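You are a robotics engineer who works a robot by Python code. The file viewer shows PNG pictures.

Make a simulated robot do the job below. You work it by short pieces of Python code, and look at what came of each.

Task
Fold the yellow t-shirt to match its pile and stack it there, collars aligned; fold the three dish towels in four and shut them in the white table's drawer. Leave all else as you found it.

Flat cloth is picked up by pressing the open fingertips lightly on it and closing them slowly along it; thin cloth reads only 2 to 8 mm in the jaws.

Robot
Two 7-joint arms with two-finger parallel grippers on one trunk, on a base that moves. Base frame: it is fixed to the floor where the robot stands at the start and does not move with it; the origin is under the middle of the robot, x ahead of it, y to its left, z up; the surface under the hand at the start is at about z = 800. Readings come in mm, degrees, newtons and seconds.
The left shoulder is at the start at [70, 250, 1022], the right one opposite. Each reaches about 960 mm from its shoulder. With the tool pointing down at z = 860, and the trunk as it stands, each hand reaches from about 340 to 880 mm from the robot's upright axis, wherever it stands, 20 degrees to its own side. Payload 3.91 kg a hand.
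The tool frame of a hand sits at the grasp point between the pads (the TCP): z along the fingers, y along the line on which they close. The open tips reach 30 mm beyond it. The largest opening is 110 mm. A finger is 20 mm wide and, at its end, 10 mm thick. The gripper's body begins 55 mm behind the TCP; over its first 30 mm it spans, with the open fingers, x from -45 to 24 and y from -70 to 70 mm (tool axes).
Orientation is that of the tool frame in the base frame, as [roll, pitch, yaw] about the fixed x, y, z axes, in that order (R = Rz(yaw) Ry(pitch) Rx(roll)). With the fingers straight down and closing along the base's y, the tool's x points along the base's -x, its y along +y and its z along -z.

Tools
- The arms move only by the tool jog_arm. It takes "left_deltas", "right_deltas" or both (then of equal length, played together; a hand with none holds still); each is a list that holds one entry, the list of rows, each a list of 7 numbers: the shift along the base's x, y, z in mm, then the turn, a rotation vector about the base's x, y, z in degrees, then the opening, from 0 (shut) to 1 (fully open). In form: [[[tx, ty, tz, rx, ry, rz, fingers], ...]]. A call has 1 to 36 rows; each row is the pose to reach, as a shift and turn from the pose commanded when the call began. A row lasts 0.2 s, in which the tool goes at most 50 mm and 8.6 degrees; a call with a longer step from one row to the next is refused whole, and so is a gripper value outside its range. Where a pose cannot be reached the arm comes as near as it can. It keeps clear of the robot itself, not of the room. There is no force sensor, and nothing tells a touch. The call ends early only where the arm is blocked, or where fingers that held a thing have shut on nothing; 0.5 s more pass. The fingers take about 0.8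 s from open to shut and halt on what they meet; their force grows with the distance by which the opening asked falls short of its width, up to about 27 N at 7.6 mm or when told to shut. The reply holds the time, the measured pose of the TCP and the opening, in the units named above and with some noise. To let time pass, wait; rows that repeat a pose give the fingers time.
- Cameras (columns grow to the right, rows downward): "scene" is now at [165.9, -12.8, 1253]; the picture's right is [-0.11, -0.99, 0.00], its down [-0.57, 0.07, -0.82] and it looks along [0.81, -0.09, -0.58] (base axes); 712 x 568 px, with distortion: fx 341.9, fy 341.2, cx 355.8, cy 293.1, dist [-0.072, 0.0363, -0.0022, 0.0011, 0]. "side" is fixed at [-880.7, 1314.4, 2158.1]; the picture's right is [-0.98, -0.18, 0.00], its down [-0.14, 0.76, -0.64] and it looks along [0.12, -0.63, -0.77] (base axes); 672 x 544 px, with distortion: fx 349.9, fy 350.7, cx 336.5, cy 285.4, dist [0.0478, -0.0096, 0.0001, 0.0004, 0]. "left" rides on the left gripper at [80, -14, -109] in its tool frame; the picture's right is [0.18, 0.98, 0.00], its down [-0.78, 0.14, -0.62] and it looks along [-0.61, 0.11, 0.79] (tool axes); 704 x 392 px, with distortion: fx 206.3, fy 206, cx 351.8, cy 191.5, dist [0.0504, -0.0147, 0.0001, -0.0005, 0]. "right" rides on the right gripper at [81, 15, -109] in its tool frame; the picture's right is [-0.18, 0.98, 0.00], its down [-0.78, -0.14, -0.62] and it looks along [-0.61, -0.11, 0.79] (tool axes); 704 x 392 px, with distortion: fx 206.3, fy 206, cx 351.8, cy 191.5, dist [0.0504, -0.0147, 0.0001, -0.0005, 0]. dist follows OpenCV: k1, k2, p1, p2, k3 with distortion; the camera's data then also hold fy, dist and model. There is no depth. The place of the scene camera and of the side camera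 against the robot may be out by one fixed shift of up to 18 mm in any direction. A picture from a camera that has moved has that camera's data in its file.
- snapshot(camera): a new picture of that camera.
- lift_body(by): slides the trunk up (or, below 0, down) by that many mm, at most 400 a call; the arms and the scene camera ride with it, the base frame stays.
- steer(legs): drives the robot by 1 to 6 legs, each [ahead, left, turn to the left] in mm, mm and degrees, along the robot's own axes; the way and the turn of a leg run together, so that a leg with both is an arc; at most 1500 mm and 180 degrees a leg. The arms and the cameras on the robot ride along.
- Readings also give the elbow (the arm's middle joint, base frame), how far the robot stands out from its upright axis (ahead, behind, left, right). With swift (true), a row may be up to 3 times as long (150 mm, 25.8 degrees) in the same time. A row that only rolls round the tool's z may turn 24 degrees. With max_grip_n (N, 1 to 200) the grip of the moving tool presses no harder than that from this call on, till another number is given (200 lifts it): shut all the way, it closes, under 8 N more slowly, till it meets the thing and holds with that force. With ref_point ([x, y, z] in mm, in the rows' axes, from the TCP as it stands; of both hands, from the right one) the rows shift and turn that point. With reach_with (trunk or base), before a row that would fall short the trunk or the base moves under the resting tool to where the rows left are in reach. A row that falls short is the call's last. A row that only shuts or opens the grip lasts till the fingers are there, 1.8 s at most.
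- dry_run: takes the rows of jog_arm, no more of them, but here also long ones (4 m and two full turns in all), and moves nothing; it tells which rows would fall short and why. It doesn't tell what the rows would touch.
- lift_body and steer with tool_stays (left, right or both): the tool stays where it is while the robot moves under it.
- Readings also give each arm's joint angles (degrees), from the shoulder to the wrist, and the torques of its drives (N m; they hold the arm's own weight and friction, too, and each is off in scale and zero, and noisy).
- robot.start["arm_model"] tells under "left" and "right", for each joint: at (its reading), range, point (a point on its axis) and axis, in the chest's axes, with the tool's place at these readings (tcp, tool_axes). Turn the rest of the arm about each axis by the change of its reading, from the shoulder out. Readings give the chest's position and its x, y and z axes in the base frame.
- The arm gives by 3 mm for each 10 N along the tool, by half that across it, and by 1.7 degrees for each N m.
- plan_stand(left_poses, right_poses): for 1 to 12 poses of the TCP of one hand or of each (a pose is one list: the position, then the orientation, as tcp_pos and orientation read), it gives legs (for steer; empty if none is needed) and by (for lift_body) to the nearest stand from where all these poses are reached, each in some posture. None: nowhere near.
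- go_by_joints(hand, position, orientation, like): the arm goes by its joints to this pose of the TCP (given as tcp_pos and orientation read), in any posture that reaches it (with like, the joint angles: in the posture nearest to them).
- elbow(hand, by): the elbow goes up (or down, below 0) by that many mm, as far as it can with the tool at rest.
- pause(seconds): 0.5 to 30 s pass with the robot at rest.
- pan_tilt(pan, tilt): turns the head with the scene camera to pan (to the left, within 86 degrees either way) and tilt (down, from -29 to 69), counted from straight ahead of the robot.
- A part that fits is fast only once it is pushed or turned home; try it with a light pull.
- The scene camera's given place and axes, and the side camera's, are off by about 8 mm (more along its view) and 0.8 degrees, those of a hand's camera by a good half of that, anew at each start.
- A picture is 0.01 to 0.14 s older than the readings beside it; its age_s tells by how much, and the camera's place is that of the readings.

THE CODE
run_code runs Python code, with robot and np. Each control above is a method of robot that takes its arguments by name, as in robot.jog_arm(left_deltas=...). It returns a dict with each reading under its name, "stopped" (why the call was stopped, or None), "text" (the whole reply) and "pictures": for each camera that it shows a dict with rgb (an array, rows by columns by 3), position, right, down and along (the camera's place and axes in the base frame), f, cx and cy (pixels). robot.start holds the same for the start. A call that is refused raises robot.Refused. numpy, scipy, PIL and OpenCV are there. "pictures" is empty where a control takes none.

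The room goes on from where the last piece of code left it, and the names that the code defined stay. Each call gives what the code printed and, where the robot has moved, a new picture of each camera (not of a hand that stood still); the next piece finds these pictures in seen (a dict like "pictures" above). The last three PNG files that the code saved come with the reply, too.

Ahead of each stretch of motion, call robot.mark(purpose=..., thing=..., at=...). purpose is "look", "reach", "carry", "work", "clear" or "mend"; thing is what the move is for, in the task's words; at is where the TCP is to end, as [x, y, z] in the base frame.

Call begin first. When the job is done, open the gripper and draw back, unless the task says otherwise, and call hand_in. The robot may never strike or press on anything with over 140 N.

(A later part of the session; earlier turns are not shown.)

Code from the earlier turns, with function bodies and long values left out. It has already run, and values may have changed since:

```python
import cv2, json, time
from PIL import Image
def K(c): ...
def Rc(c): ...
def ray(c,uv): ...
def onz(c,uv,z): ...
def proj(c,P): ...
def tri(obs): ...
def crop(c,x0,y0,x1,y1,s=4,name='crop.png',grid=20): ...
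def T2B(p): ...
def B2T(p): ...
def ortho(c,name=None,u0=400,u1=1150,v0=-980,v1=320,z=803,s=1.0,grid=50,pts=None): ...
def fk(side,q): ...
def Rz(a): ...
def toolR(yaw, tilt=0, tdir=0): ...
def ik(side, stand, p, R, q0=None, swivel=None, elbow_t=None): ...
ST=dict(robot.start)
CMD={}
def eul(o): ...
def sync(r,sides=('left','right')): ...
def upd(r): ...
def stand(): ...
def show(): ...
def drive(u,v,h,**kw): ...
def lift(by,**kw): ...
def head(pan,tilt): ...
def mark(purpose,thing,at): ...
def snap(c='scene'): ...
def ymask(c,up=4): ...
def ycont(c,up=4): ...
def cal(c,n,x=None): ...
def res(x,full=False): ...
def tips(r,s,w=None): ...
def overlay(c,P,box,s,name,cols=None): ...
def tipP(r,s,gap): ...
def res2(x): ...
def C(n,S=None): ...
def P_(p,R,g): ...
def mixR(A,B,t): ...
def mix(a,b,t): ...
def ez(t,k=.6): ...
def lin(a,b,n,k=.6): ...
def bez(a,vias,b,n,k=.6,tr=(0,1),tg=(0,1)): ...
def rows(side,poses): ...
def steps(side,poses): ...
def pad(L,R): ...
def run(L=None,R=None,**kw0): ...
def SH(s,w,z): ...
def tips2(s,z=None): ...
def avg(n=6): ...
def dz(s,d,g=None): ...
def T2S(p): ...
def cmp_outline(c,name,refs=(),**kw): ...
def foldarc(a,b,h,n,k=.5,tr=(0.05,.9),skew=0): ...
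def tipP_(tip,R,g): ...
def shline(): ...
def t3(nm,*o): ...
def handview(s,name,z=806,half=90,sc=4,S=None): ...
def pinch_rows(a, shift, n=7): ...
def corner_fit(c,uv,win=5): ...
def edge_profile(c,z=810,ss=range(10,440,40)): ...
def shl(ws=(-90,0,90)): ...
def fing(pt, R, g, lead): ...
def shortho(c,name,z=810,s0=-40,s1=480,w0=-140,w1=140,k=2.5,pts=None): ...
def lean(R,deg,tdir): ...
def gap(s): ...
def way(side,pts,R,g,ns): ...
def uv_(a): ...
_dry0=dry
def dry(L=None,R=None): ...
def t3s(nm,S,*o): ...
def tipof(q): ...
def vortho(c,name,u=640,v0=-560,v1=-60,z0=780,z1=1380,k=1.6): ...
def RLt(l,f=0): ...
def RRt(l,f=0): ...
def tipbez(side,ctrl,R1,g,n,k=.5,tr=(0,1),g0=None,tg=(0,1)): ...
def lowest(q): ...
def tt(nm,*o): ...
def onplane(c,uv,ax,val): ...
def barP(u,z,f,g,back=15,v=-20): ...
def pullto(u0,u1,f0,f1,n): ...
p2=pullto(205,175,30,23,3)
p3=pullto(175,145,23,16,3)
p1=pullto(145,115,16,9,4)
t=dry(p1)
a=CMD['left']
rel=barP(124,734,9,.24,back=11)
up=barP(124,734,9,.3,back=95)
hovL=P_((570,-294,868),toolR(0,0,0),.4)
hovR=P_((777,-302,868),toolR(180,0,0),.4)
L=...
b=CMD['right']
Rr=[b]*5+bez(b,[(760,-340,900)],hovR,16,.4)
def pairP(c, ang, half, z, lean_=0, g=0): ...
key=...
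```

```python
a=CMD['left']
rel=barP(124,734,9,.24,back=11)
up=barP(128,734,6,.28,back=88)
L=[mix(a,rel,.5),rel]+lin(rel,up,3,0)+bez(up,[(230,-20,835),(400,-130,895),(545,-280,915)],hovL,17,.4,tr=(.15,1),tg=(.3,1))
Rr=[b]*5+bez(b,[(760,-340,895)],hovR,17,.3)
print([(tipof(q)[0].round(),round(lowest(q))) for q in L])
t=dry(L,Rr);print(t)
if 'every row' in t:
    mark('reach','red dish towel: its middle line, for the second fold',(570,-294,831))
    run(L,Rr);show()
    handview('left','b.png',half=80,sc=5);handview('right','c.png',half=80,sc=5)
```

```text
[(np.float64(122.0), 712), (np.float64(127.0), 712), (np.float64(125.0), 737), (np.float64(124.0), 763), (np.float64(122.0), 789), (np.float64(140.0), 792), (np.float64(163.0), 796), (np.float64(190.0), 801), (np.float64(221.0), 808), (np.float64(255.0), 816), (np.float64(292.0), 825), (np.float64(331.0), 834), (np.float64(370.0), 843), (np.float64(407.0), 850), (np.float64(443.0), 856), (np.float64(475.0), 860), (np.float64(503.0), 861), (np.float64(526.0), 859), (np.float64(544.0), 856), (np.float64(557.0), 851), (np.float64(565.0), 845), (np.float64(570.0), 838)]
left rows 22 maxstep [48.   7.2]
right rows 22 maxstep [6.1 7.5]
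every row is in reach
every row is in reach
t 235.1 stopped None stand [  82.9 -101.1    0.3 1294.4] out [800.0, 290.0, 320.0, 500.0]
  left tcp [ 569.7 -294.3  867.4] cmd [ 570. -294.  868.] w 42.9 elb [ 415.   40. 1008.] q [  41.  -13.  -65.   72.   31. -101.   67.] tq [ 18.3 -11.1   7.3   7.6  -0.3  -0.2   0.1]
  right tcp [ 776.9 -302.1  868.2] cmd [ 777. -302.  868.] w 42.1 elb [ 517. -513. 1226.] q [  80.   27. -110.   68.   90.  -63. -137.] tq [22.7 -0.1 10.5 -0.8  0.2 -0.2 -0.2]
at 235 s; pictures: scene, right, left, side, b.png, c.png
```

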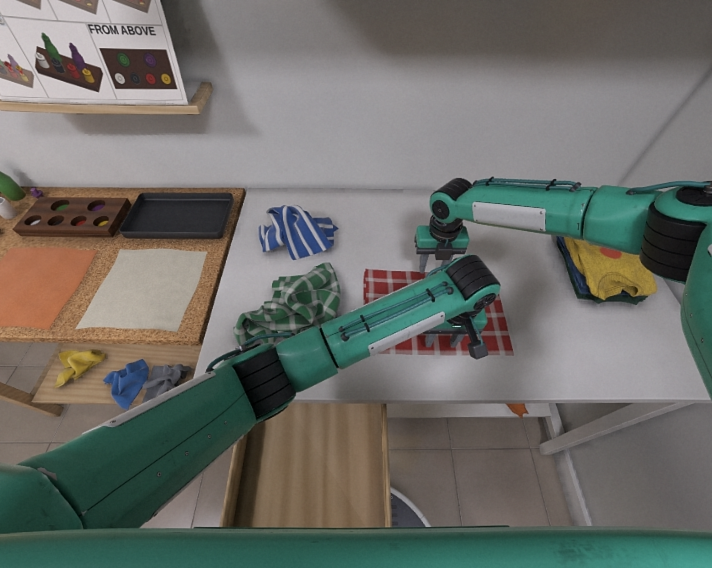

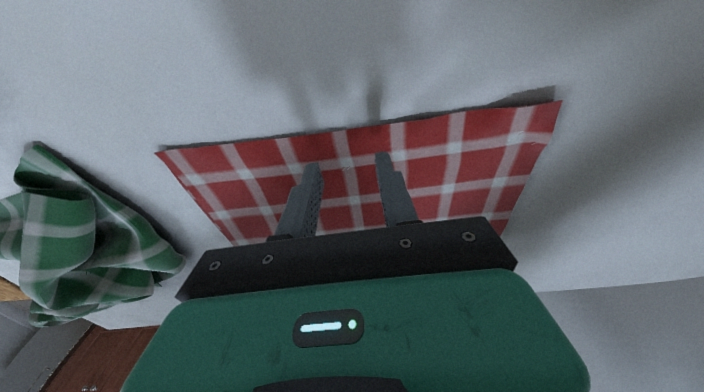

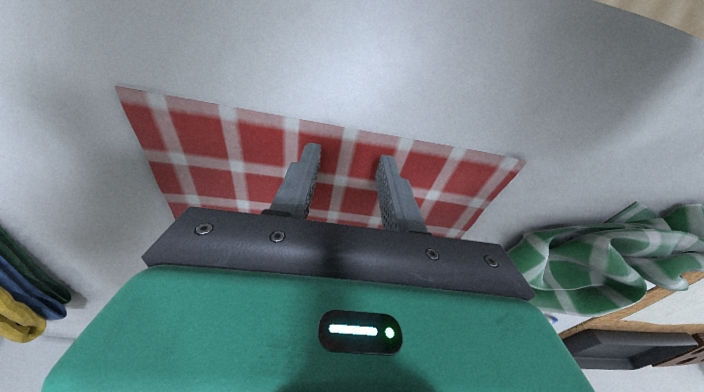

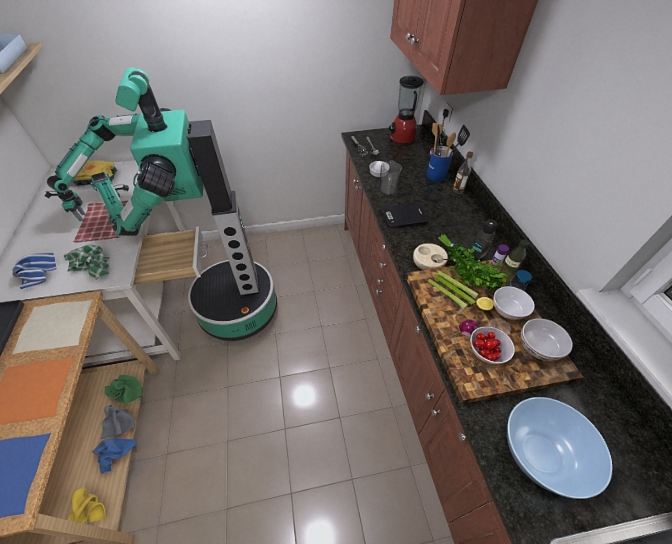

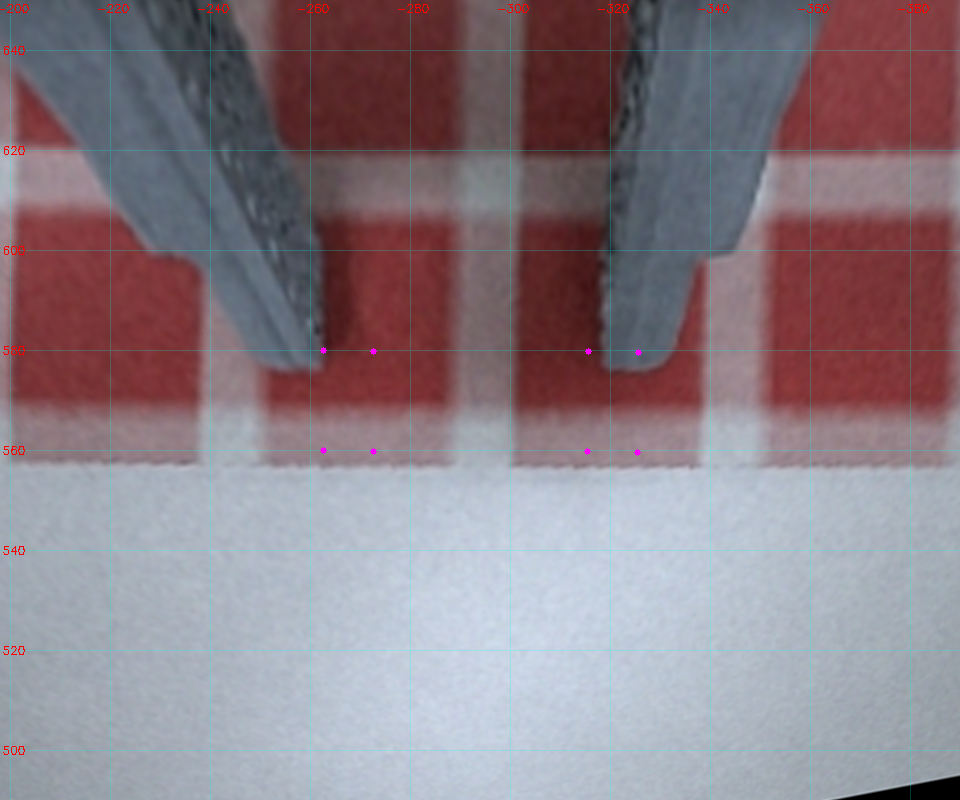

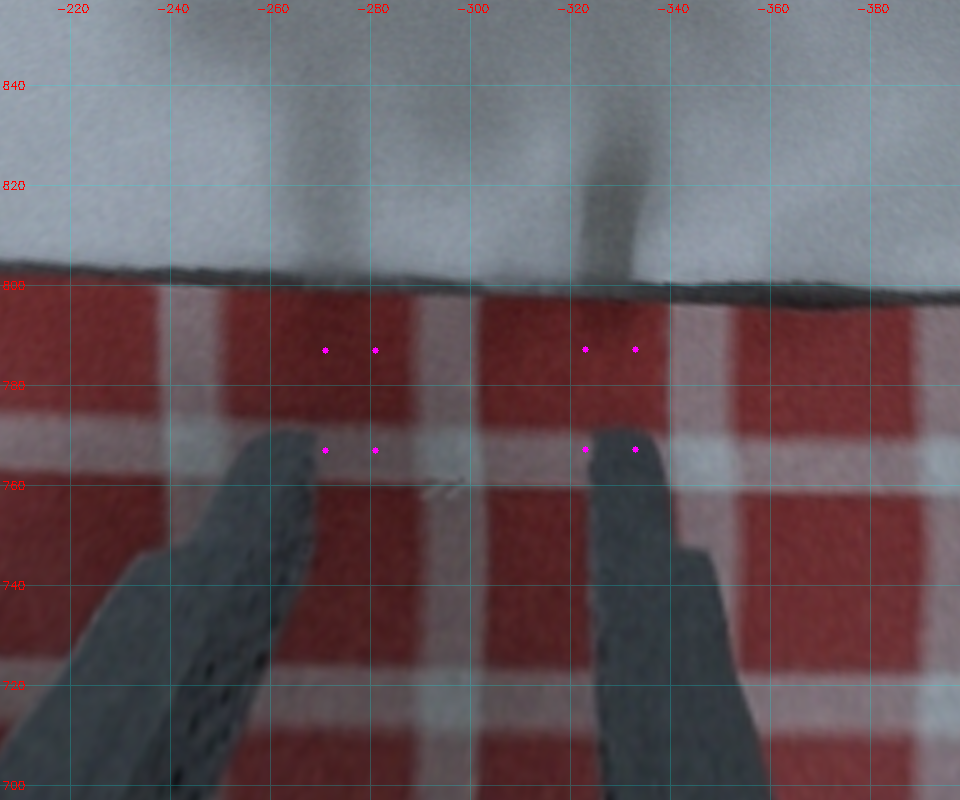

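```python
pL=P_((570,-298.5,831),toolR(0,0,0),.4);pR=P_((778,-300,831.5),toolR(180,0,0),.4)
L=lin(CMD['left'],pL,4,.7);Rr=lin(CMD['right'],pR,4,.7)
t=dry(L,Rr);print(t)
run(L,Rr);print(gap('left'),gap('right'))
if 2<gap('left')<7 and 2<gap('right')<7:
    mark('work','red dish towel: pinch the middle line',pL['p'])
    run(pinch_rows(pL,None,8),pinch_rows(pR,None,8));print(gap('left'),gap('right'))
show()
crop(snap('left'),250,70,450,220,5,'b.png',20);crop(snap('right'),250,70,450,220,5,'c.png',20)
```

```text
left rows 4 maxstep [11.8  0. ]
right rows 4 maxstep [11.5  0. ]
every row is in reach
every row is in reach
1.8 5.0
t 236.3 stopped None stand [  82.8 -101.2    0.3 1296.1] out [800.0, 290.0, 320.0, 480.0]
  left tcp [ 568.7 -298.7  832.8] cmd [ 570.  -298.5  831. ] w 42.9 elb [ 405.   35. 1004.] q [ 39. -14. -66.  67.  30. -96.  66.] tq [ 15.3 -10.7   6.1   5.5  -0.   -0.3   0.1]
  right tcp [ 778.  -300.   836.5] cmd [ 778.  -300.   831.5] w 42.1 elb [ 518. -500. 1207.] q [  77.   24. -111.   64.   91.  -61. -138.] tq [18.9 -2.6  6.2  1.5  0.5  0.  -0.1]
at 236 s; pictures: scene, right, left, side, b.png, c.png
```

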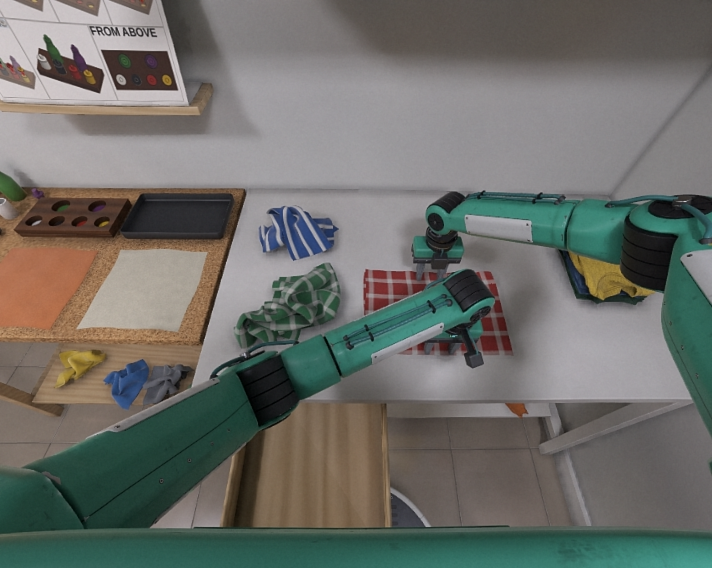

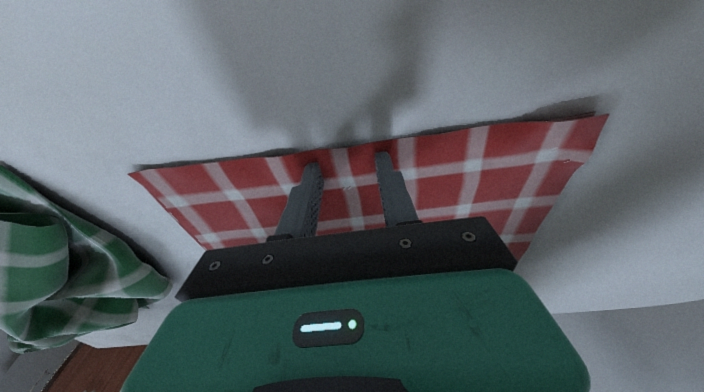

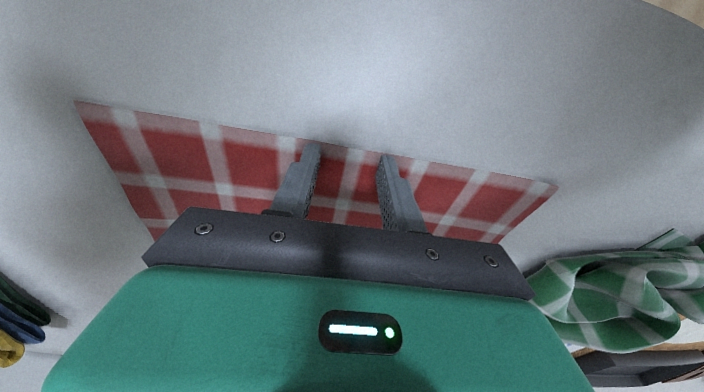

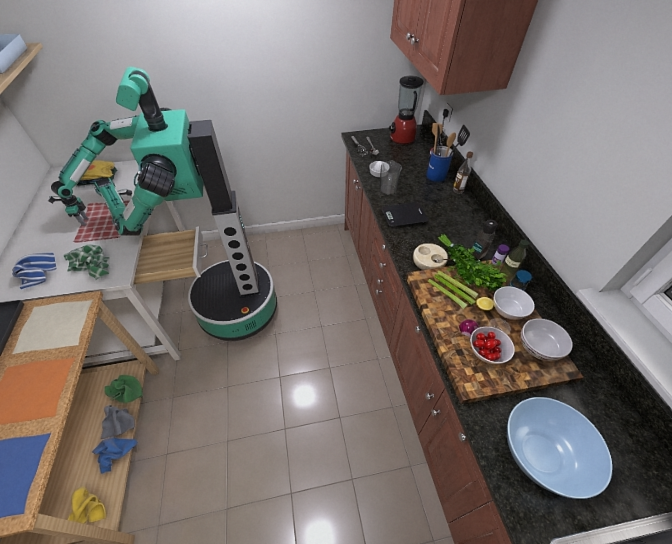

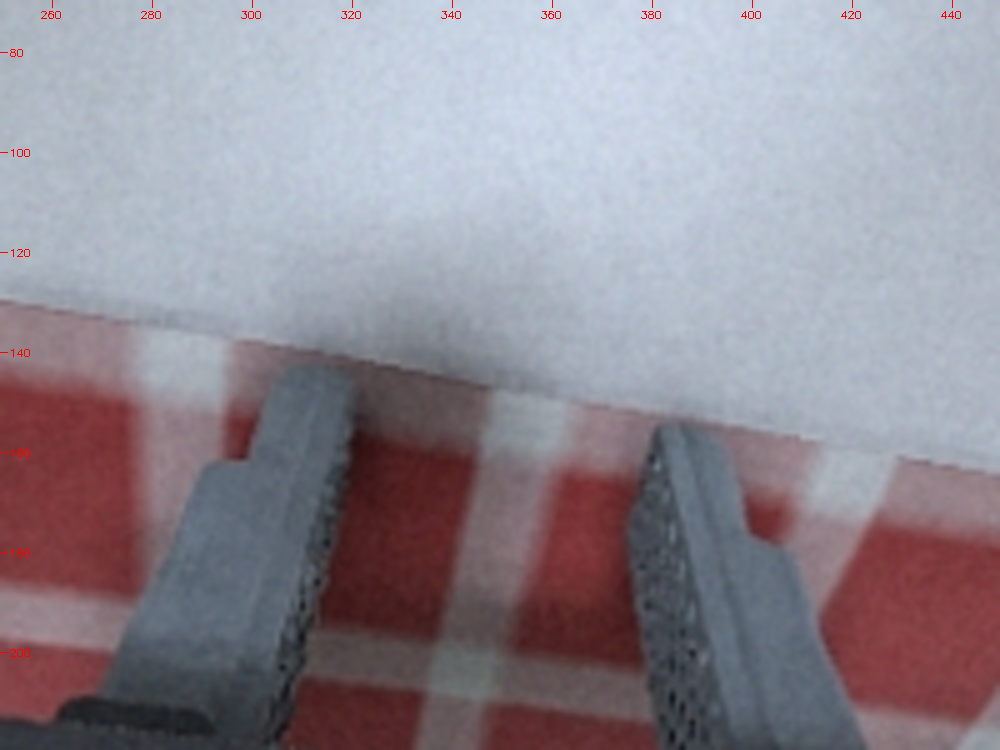

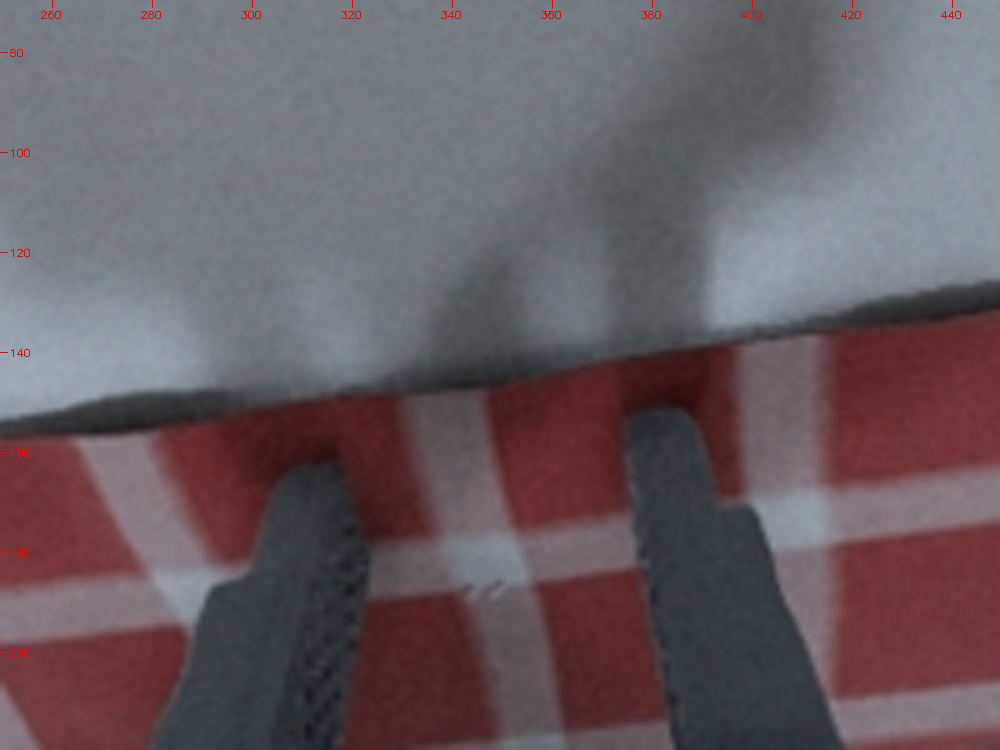

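```python
pL=dz('left',-2.2);pR=dz('right',.5)
mark('work','red dish towel: pinch the middle line',pL['p'])
run([pL]+pinch_rows(pL,None,8),[pR]+pinch_rows(pR,None,8));print(gap('left'),gap('right'),ST['left_grip_width'],ST['right_grip_width'])
A={n:snap(n) for n in('left','right')}
im=np.vstack([cv2.resize(A[n]['rgb'][70:220,230:470],None,fx=4,fy=4,interpolation=cv2.INTER_CUBIC) for n in('left','right')]);Image.fromarray(im).save('a.png')
```

```text
3.9 4.4 2.3 5.5
at 243 s; pictures: scene, right, left, side, a.png
```

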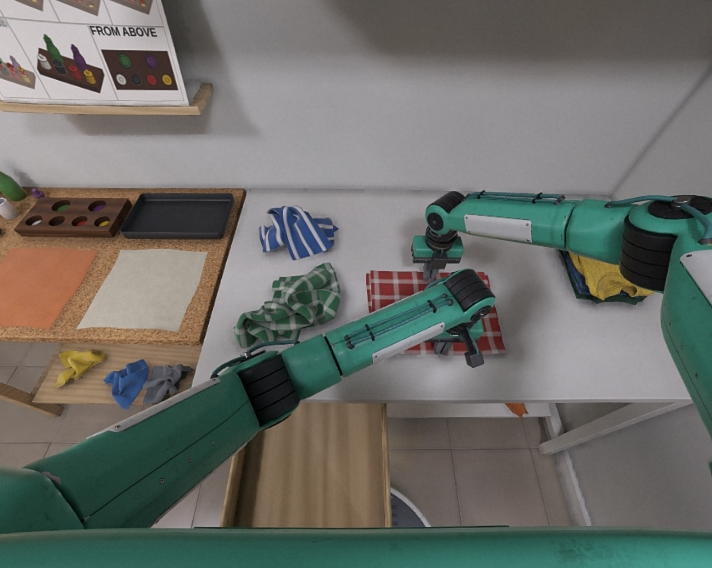

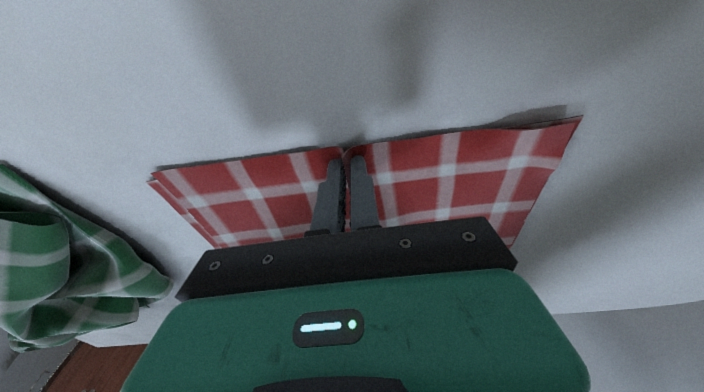

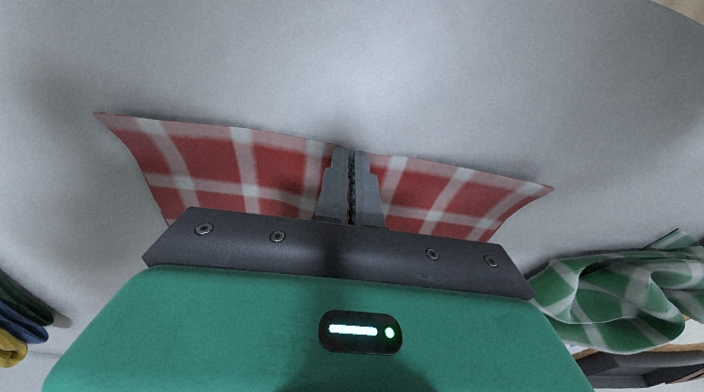

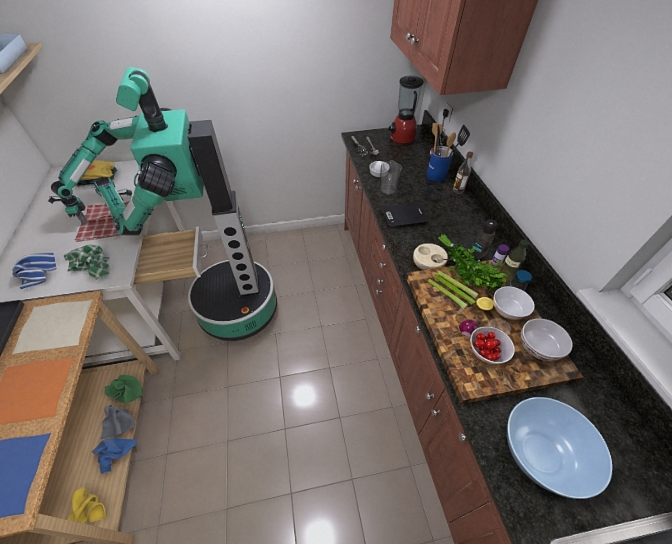

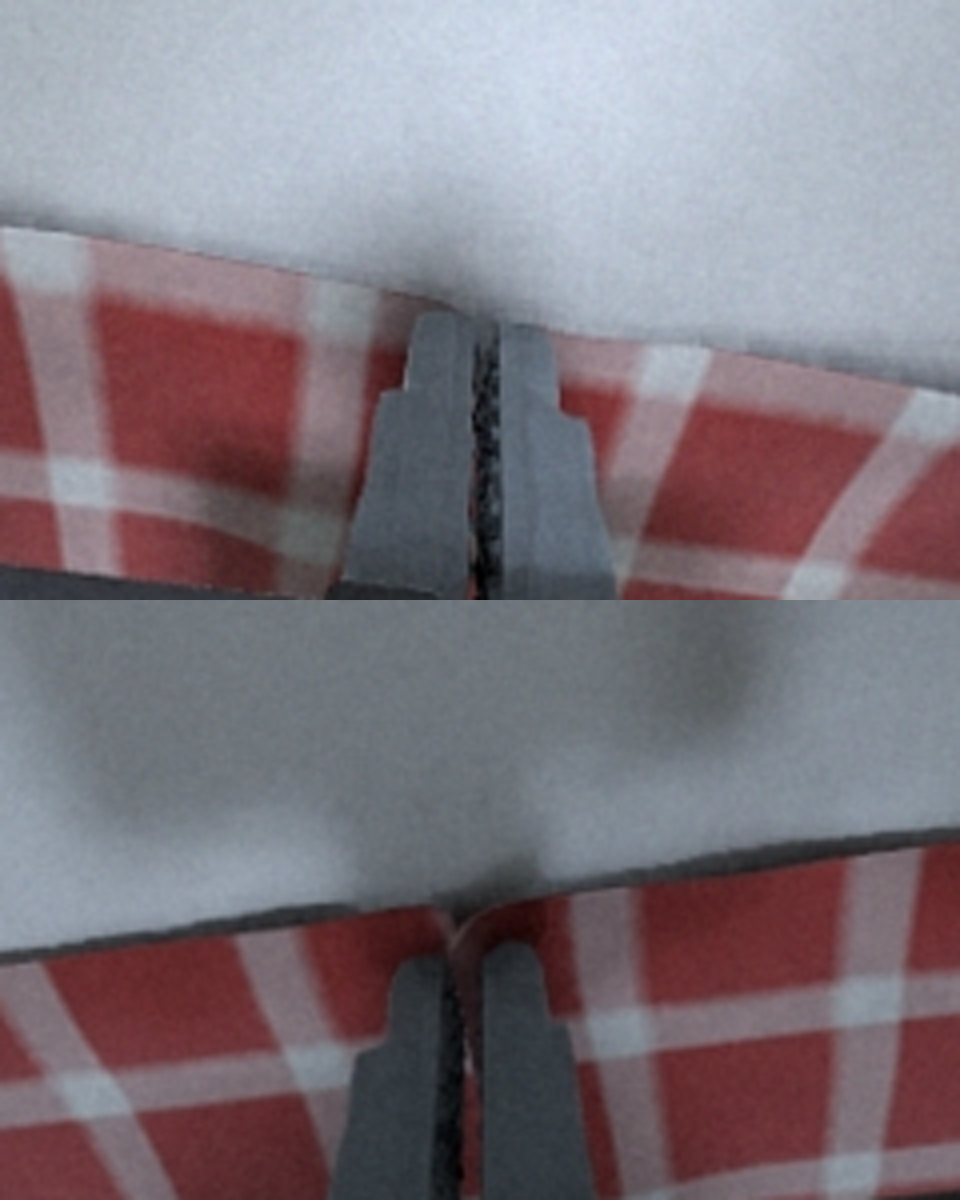

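```python
qL=dz('left',75);qR=dz('right',72)
mark('work','red dish towel: second fold, lifted by its middle line',qL['p'])
run(lin(CMD['left'],qL,6,.6),lin(CMD['right'],qR,6,.6));show()
A={n:snap(n) for n in('left','right')}
im=np.vstack([cv2.resize(A[n]['rgb'][20:240,130:570],None,fx=2.4,fy=2.4,interpolation=cv2.INTER_CUBIC) for n in('left','right')]);Image.fromarray(im).save('a.png')
```

```text
t 245.1 stopped None stand [  82.9 -101.1    0.3 1294.9] out [800.0, 290.0, 320.0, 510.0]
  left tcp [ 569.9 -298.4  903.8] cmd [ 570.  -298.5  903.8] w 2.3 elb [ 440.   45. 1032.] q [  46.  -12.  -68.   74.   38. -103.   72.] tq [ 20.  -10.8   8.9   6.7  -0.1  -0.2   0.1]
  right tcp [ 778.  -300.6  904.3] cmd [ 778. -300.  904.] w 2.3 elb [ 517. -522. 1248.] q [  84.   28. -110.   72.   92.  -66. -136.] tq [23.4 -1.9 11.2 -0.   0.  -0.3 -0.1]
at 245 s; pictures: scene, right, left, side, a.png
```

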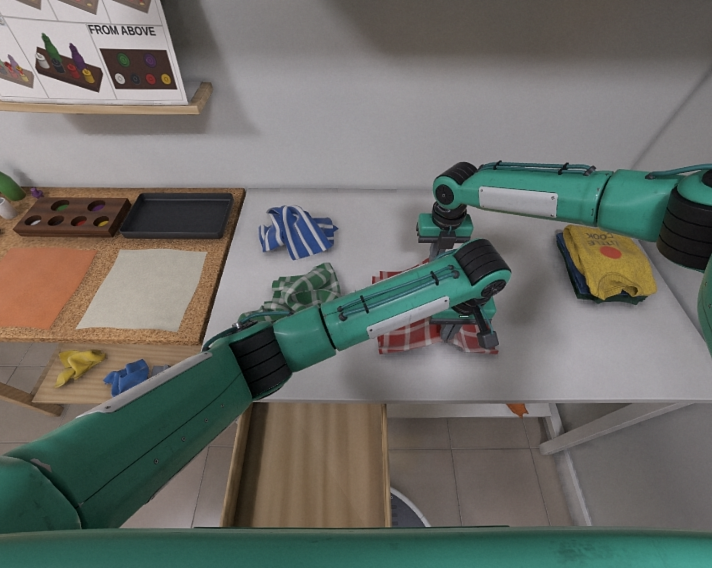

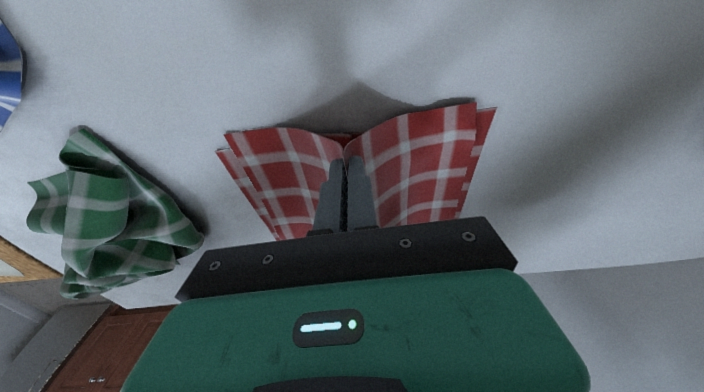

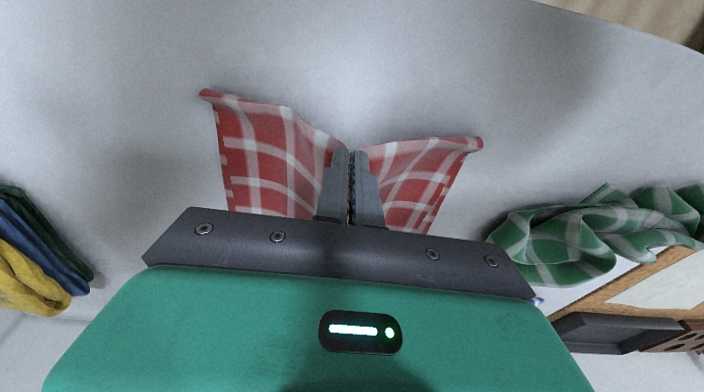

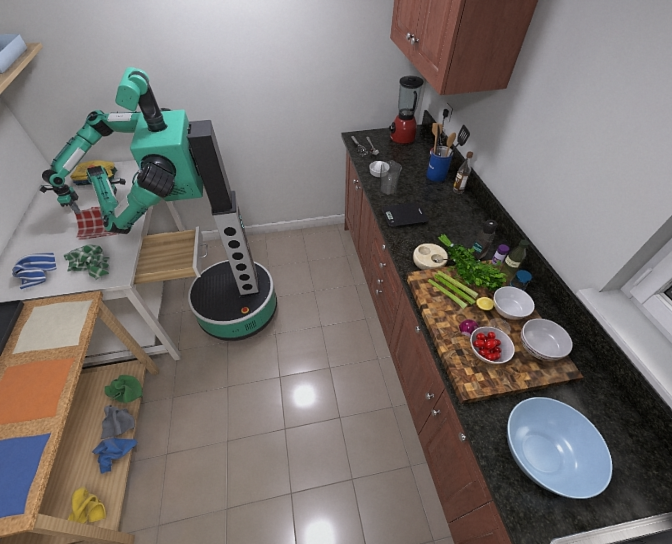

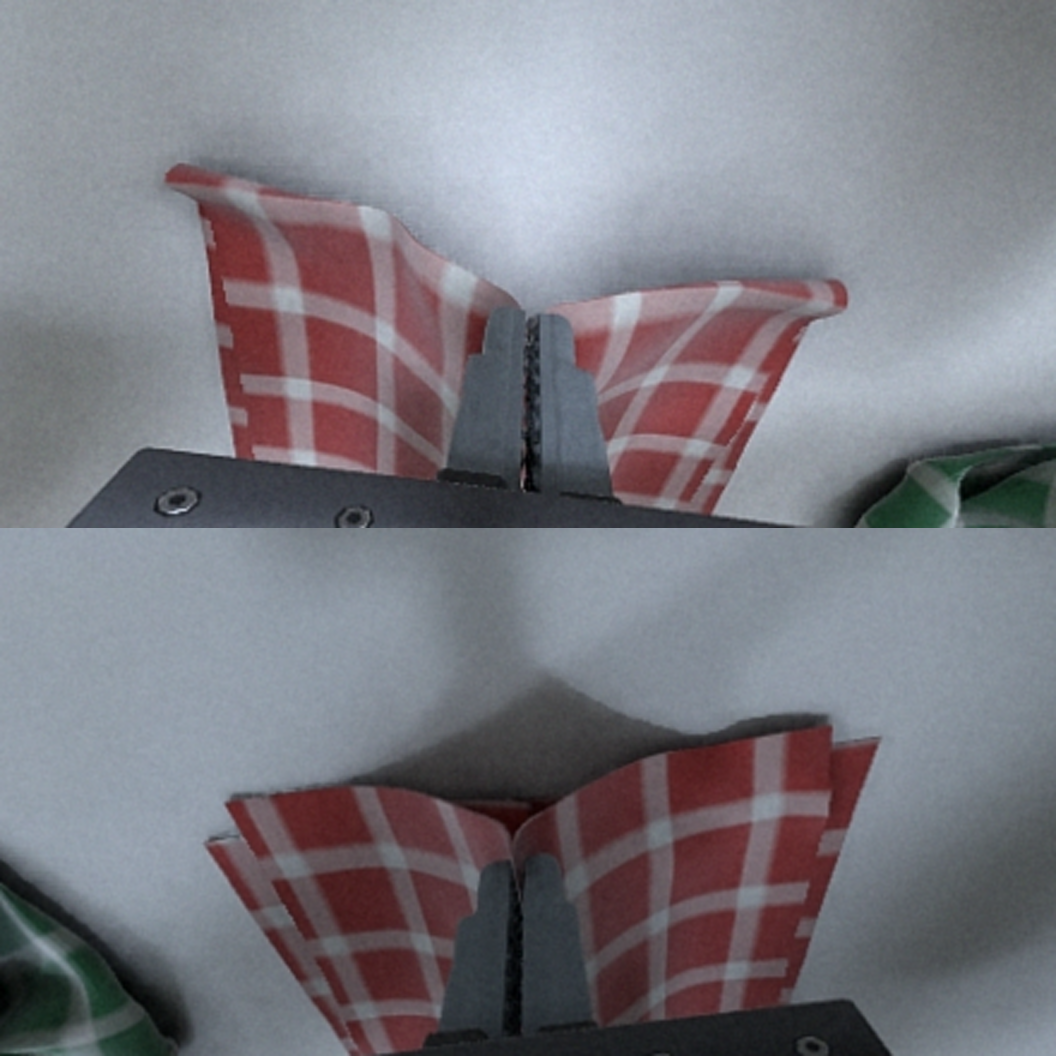

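```python
S12={n:snap(n) for n in('scene','left','right','side')}
cr=C('right',S12);cl=C('left',S12)
print(B2T(cr['position']),B2T(cl['position']))
for uv in[(325,133),(340,134),(352,134)]:
    print(uv,[onplane(cr,uv,2,z).round(0) for z in(805,820,835,850)])
ortho(cr,'a.png',u0=640,u1=860,v0=-480,v1=-120,z=805,s=2.8,grid=20)
ortho(cl,'b.png',u0=500,u1=720,v0=-480,v1=-120,z=805,s=2.8,grid=20)
p=S12['right'];im=np.clip(p['rgb'].astype(float)/255,0,1)**.6*255
crop(dict(rgb=im.astype(np.uint8)),290,100,400,190,9,'c.png',10)
```

```text
[ 865.  -319.5 1017.2] [ 489.6 -310.9 1014.5]
(325, 133) [array([ 785., -274.,  805.]), array([ 790., -277.,  820.]), array([ 796., -280.,  835.]), array([ 802., -283.,  850.])]
(340, 134) [array([ 781., -289.,  805.]), array([ 787., -291.,  820.]), array([ 793., -293.,  835.]), array([ 799., -296.,  850.])]
(352, 134) [array([ 779., -302.,  805.]), array([ 785., -303.,  820.]), array([ 791., -304.,  835.]), array([ 797., -305.,  850.])]
at 245 s; pictures: a.png, b.png, c.png
```

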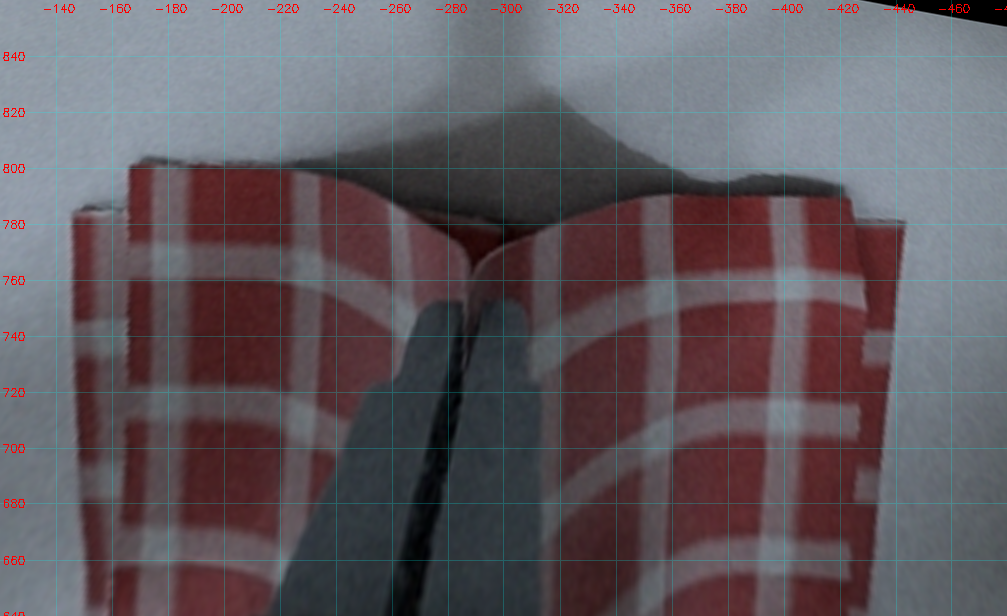

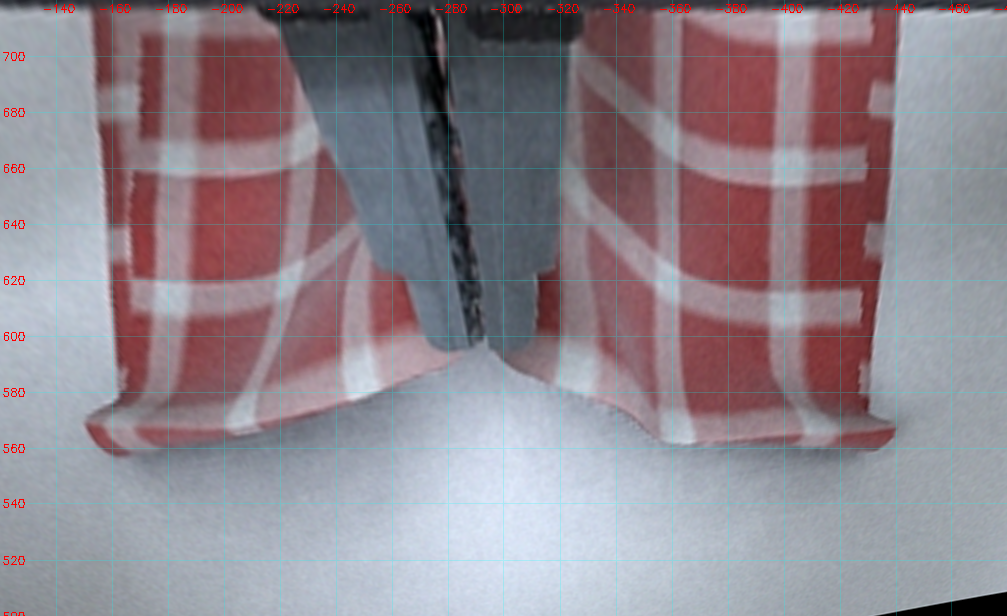

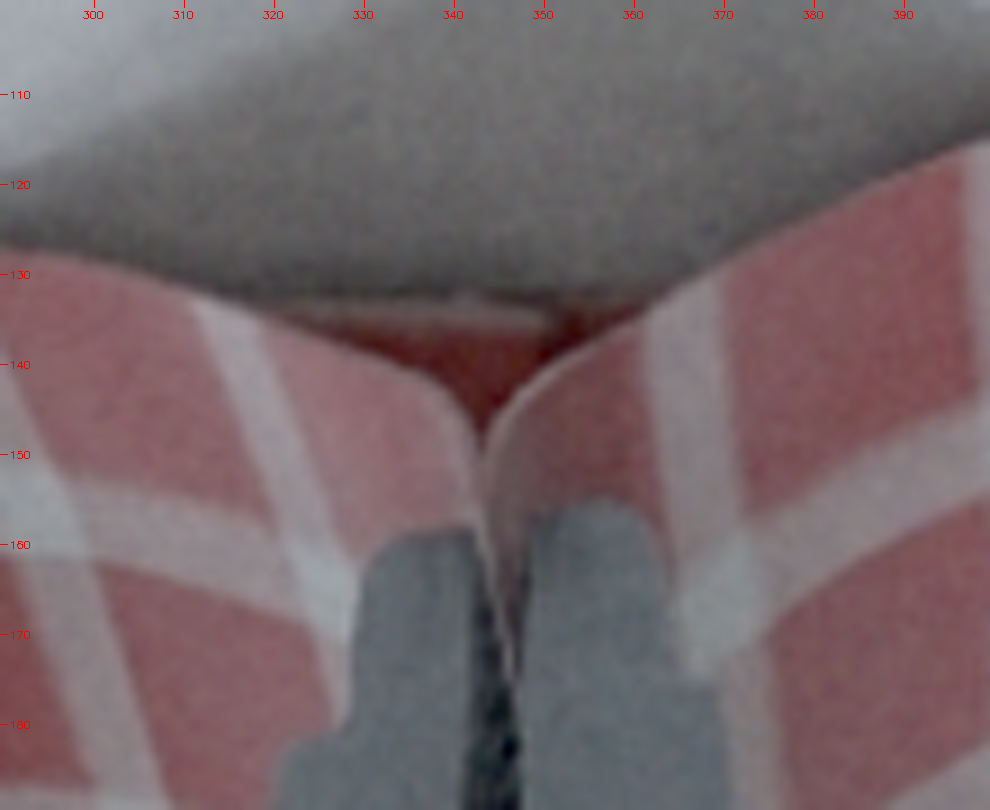

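```python
pL=P_((582,-298.5,829.5),toolR(0,0,0),.51);pR=P_((768,-299,832.5),toolR(180,0,0),.51)
def desc(a,b,n):
    out=lin(a,b,n,.6)
    for i,q in enumerate(out): q['g']=a['g']+(b['g']-a['g'])*min(1,(i+1.0)/(n-1))
    return out
L=desc(CMD['left'],pL,7);Rr=desc(CMD['right'],pR,7)
t=dry(L,Rr);print(t)
mark('mend','red dish towel: flatten the slipped layer',pL['p'])
run(L,Rr);print(gap('left'),gap('right'))
def two(name='a.png',box=(130,20,570,240),k=2.4):
    A={n:snap(n) for n in('left','right')}
    im=np.vstack([cv2.resize(A[n]['rgb'][box[1]:box[3],box[0]:box[2]],None,fx=k,fy=k,interpolation=cv2.INTER_CUBIC) for n in('left','right')]);Image.fromarray(im).save(name);return A
A=two()
```

```text
left rows 7 maxstep [13.9  0. ]
right rows 7 maxstep [13.3  0. ]
every row is in reach
every row is in reach
3.5 4.4
at 247 s; pictures: scene, right, left, side, a.png
```

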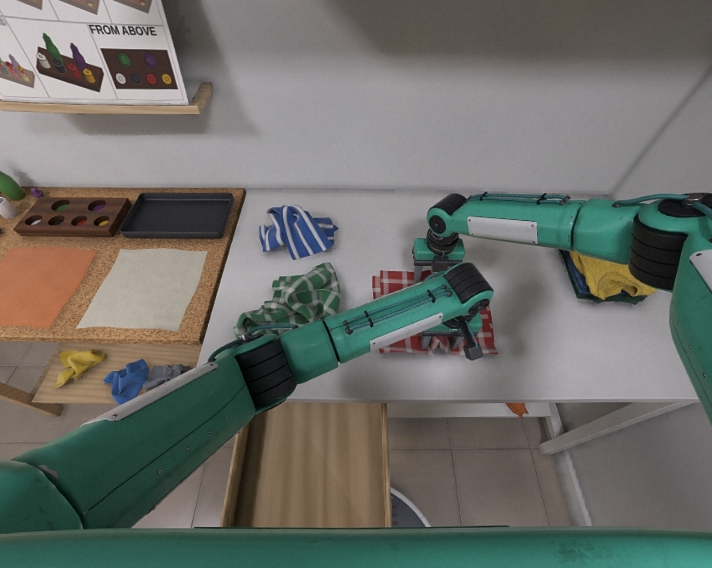

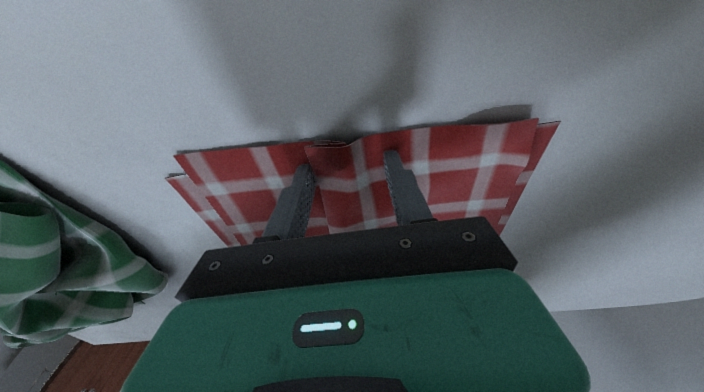

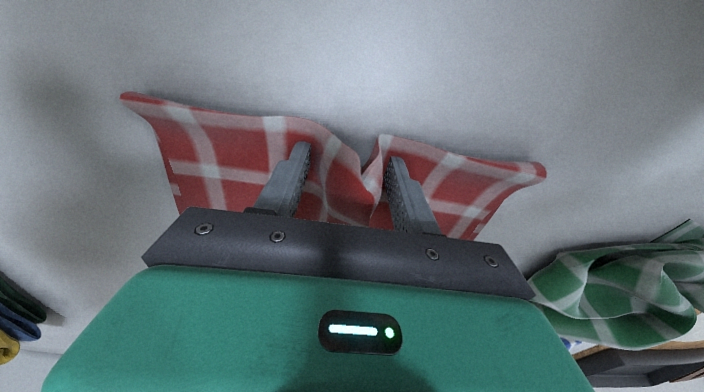

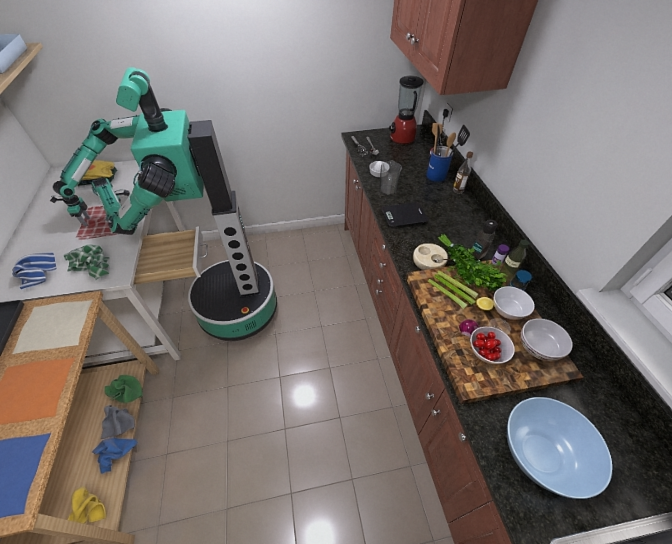

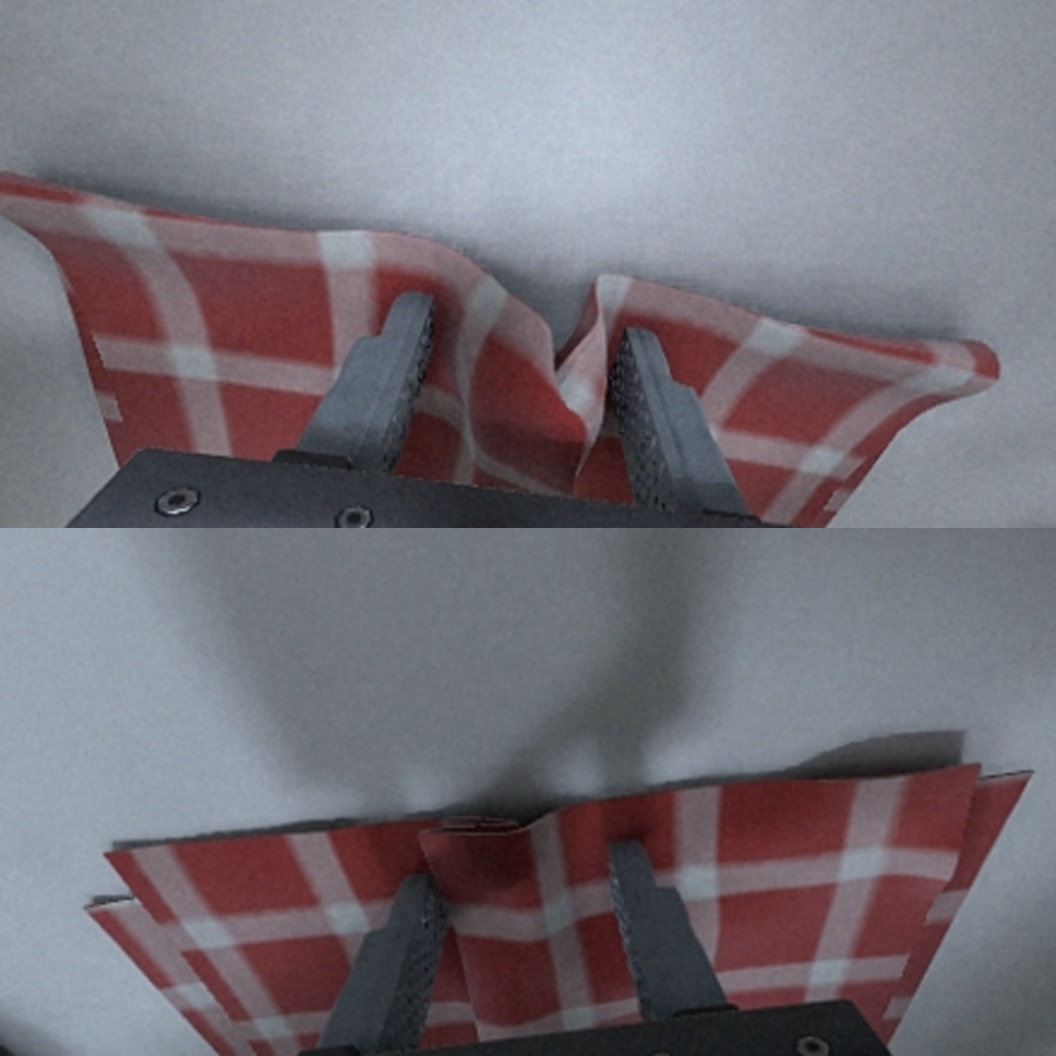

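```python
run(lin(CMD['left'],dz('left',0,1),7,0),lin(CMD['right'],dz('right',.5,1),7,0));print(gap('left'),gap('right'),ST['left_grip_width'],ST['right_grip_width'])
A=two(box=(60,20,650,240),k=1.8)
ortho(cal(A['right'],'right'),'b.png',u0=660,u1=840,v0=-490,v1=-110,z=805,s=2.7,grid=20,pts=tips2('right'))
ortho(cal(A['left'],'left'),'c.png',u0=520,u1=700,v0=-490,v1=-110,z=805,s=2.7,grid=20,pts=tips2('left'))
```

```text
3.4 3.4 109.6 109.6
at 255 s; pictures: scene, right, left, side, a.png, b.png, c.png
```

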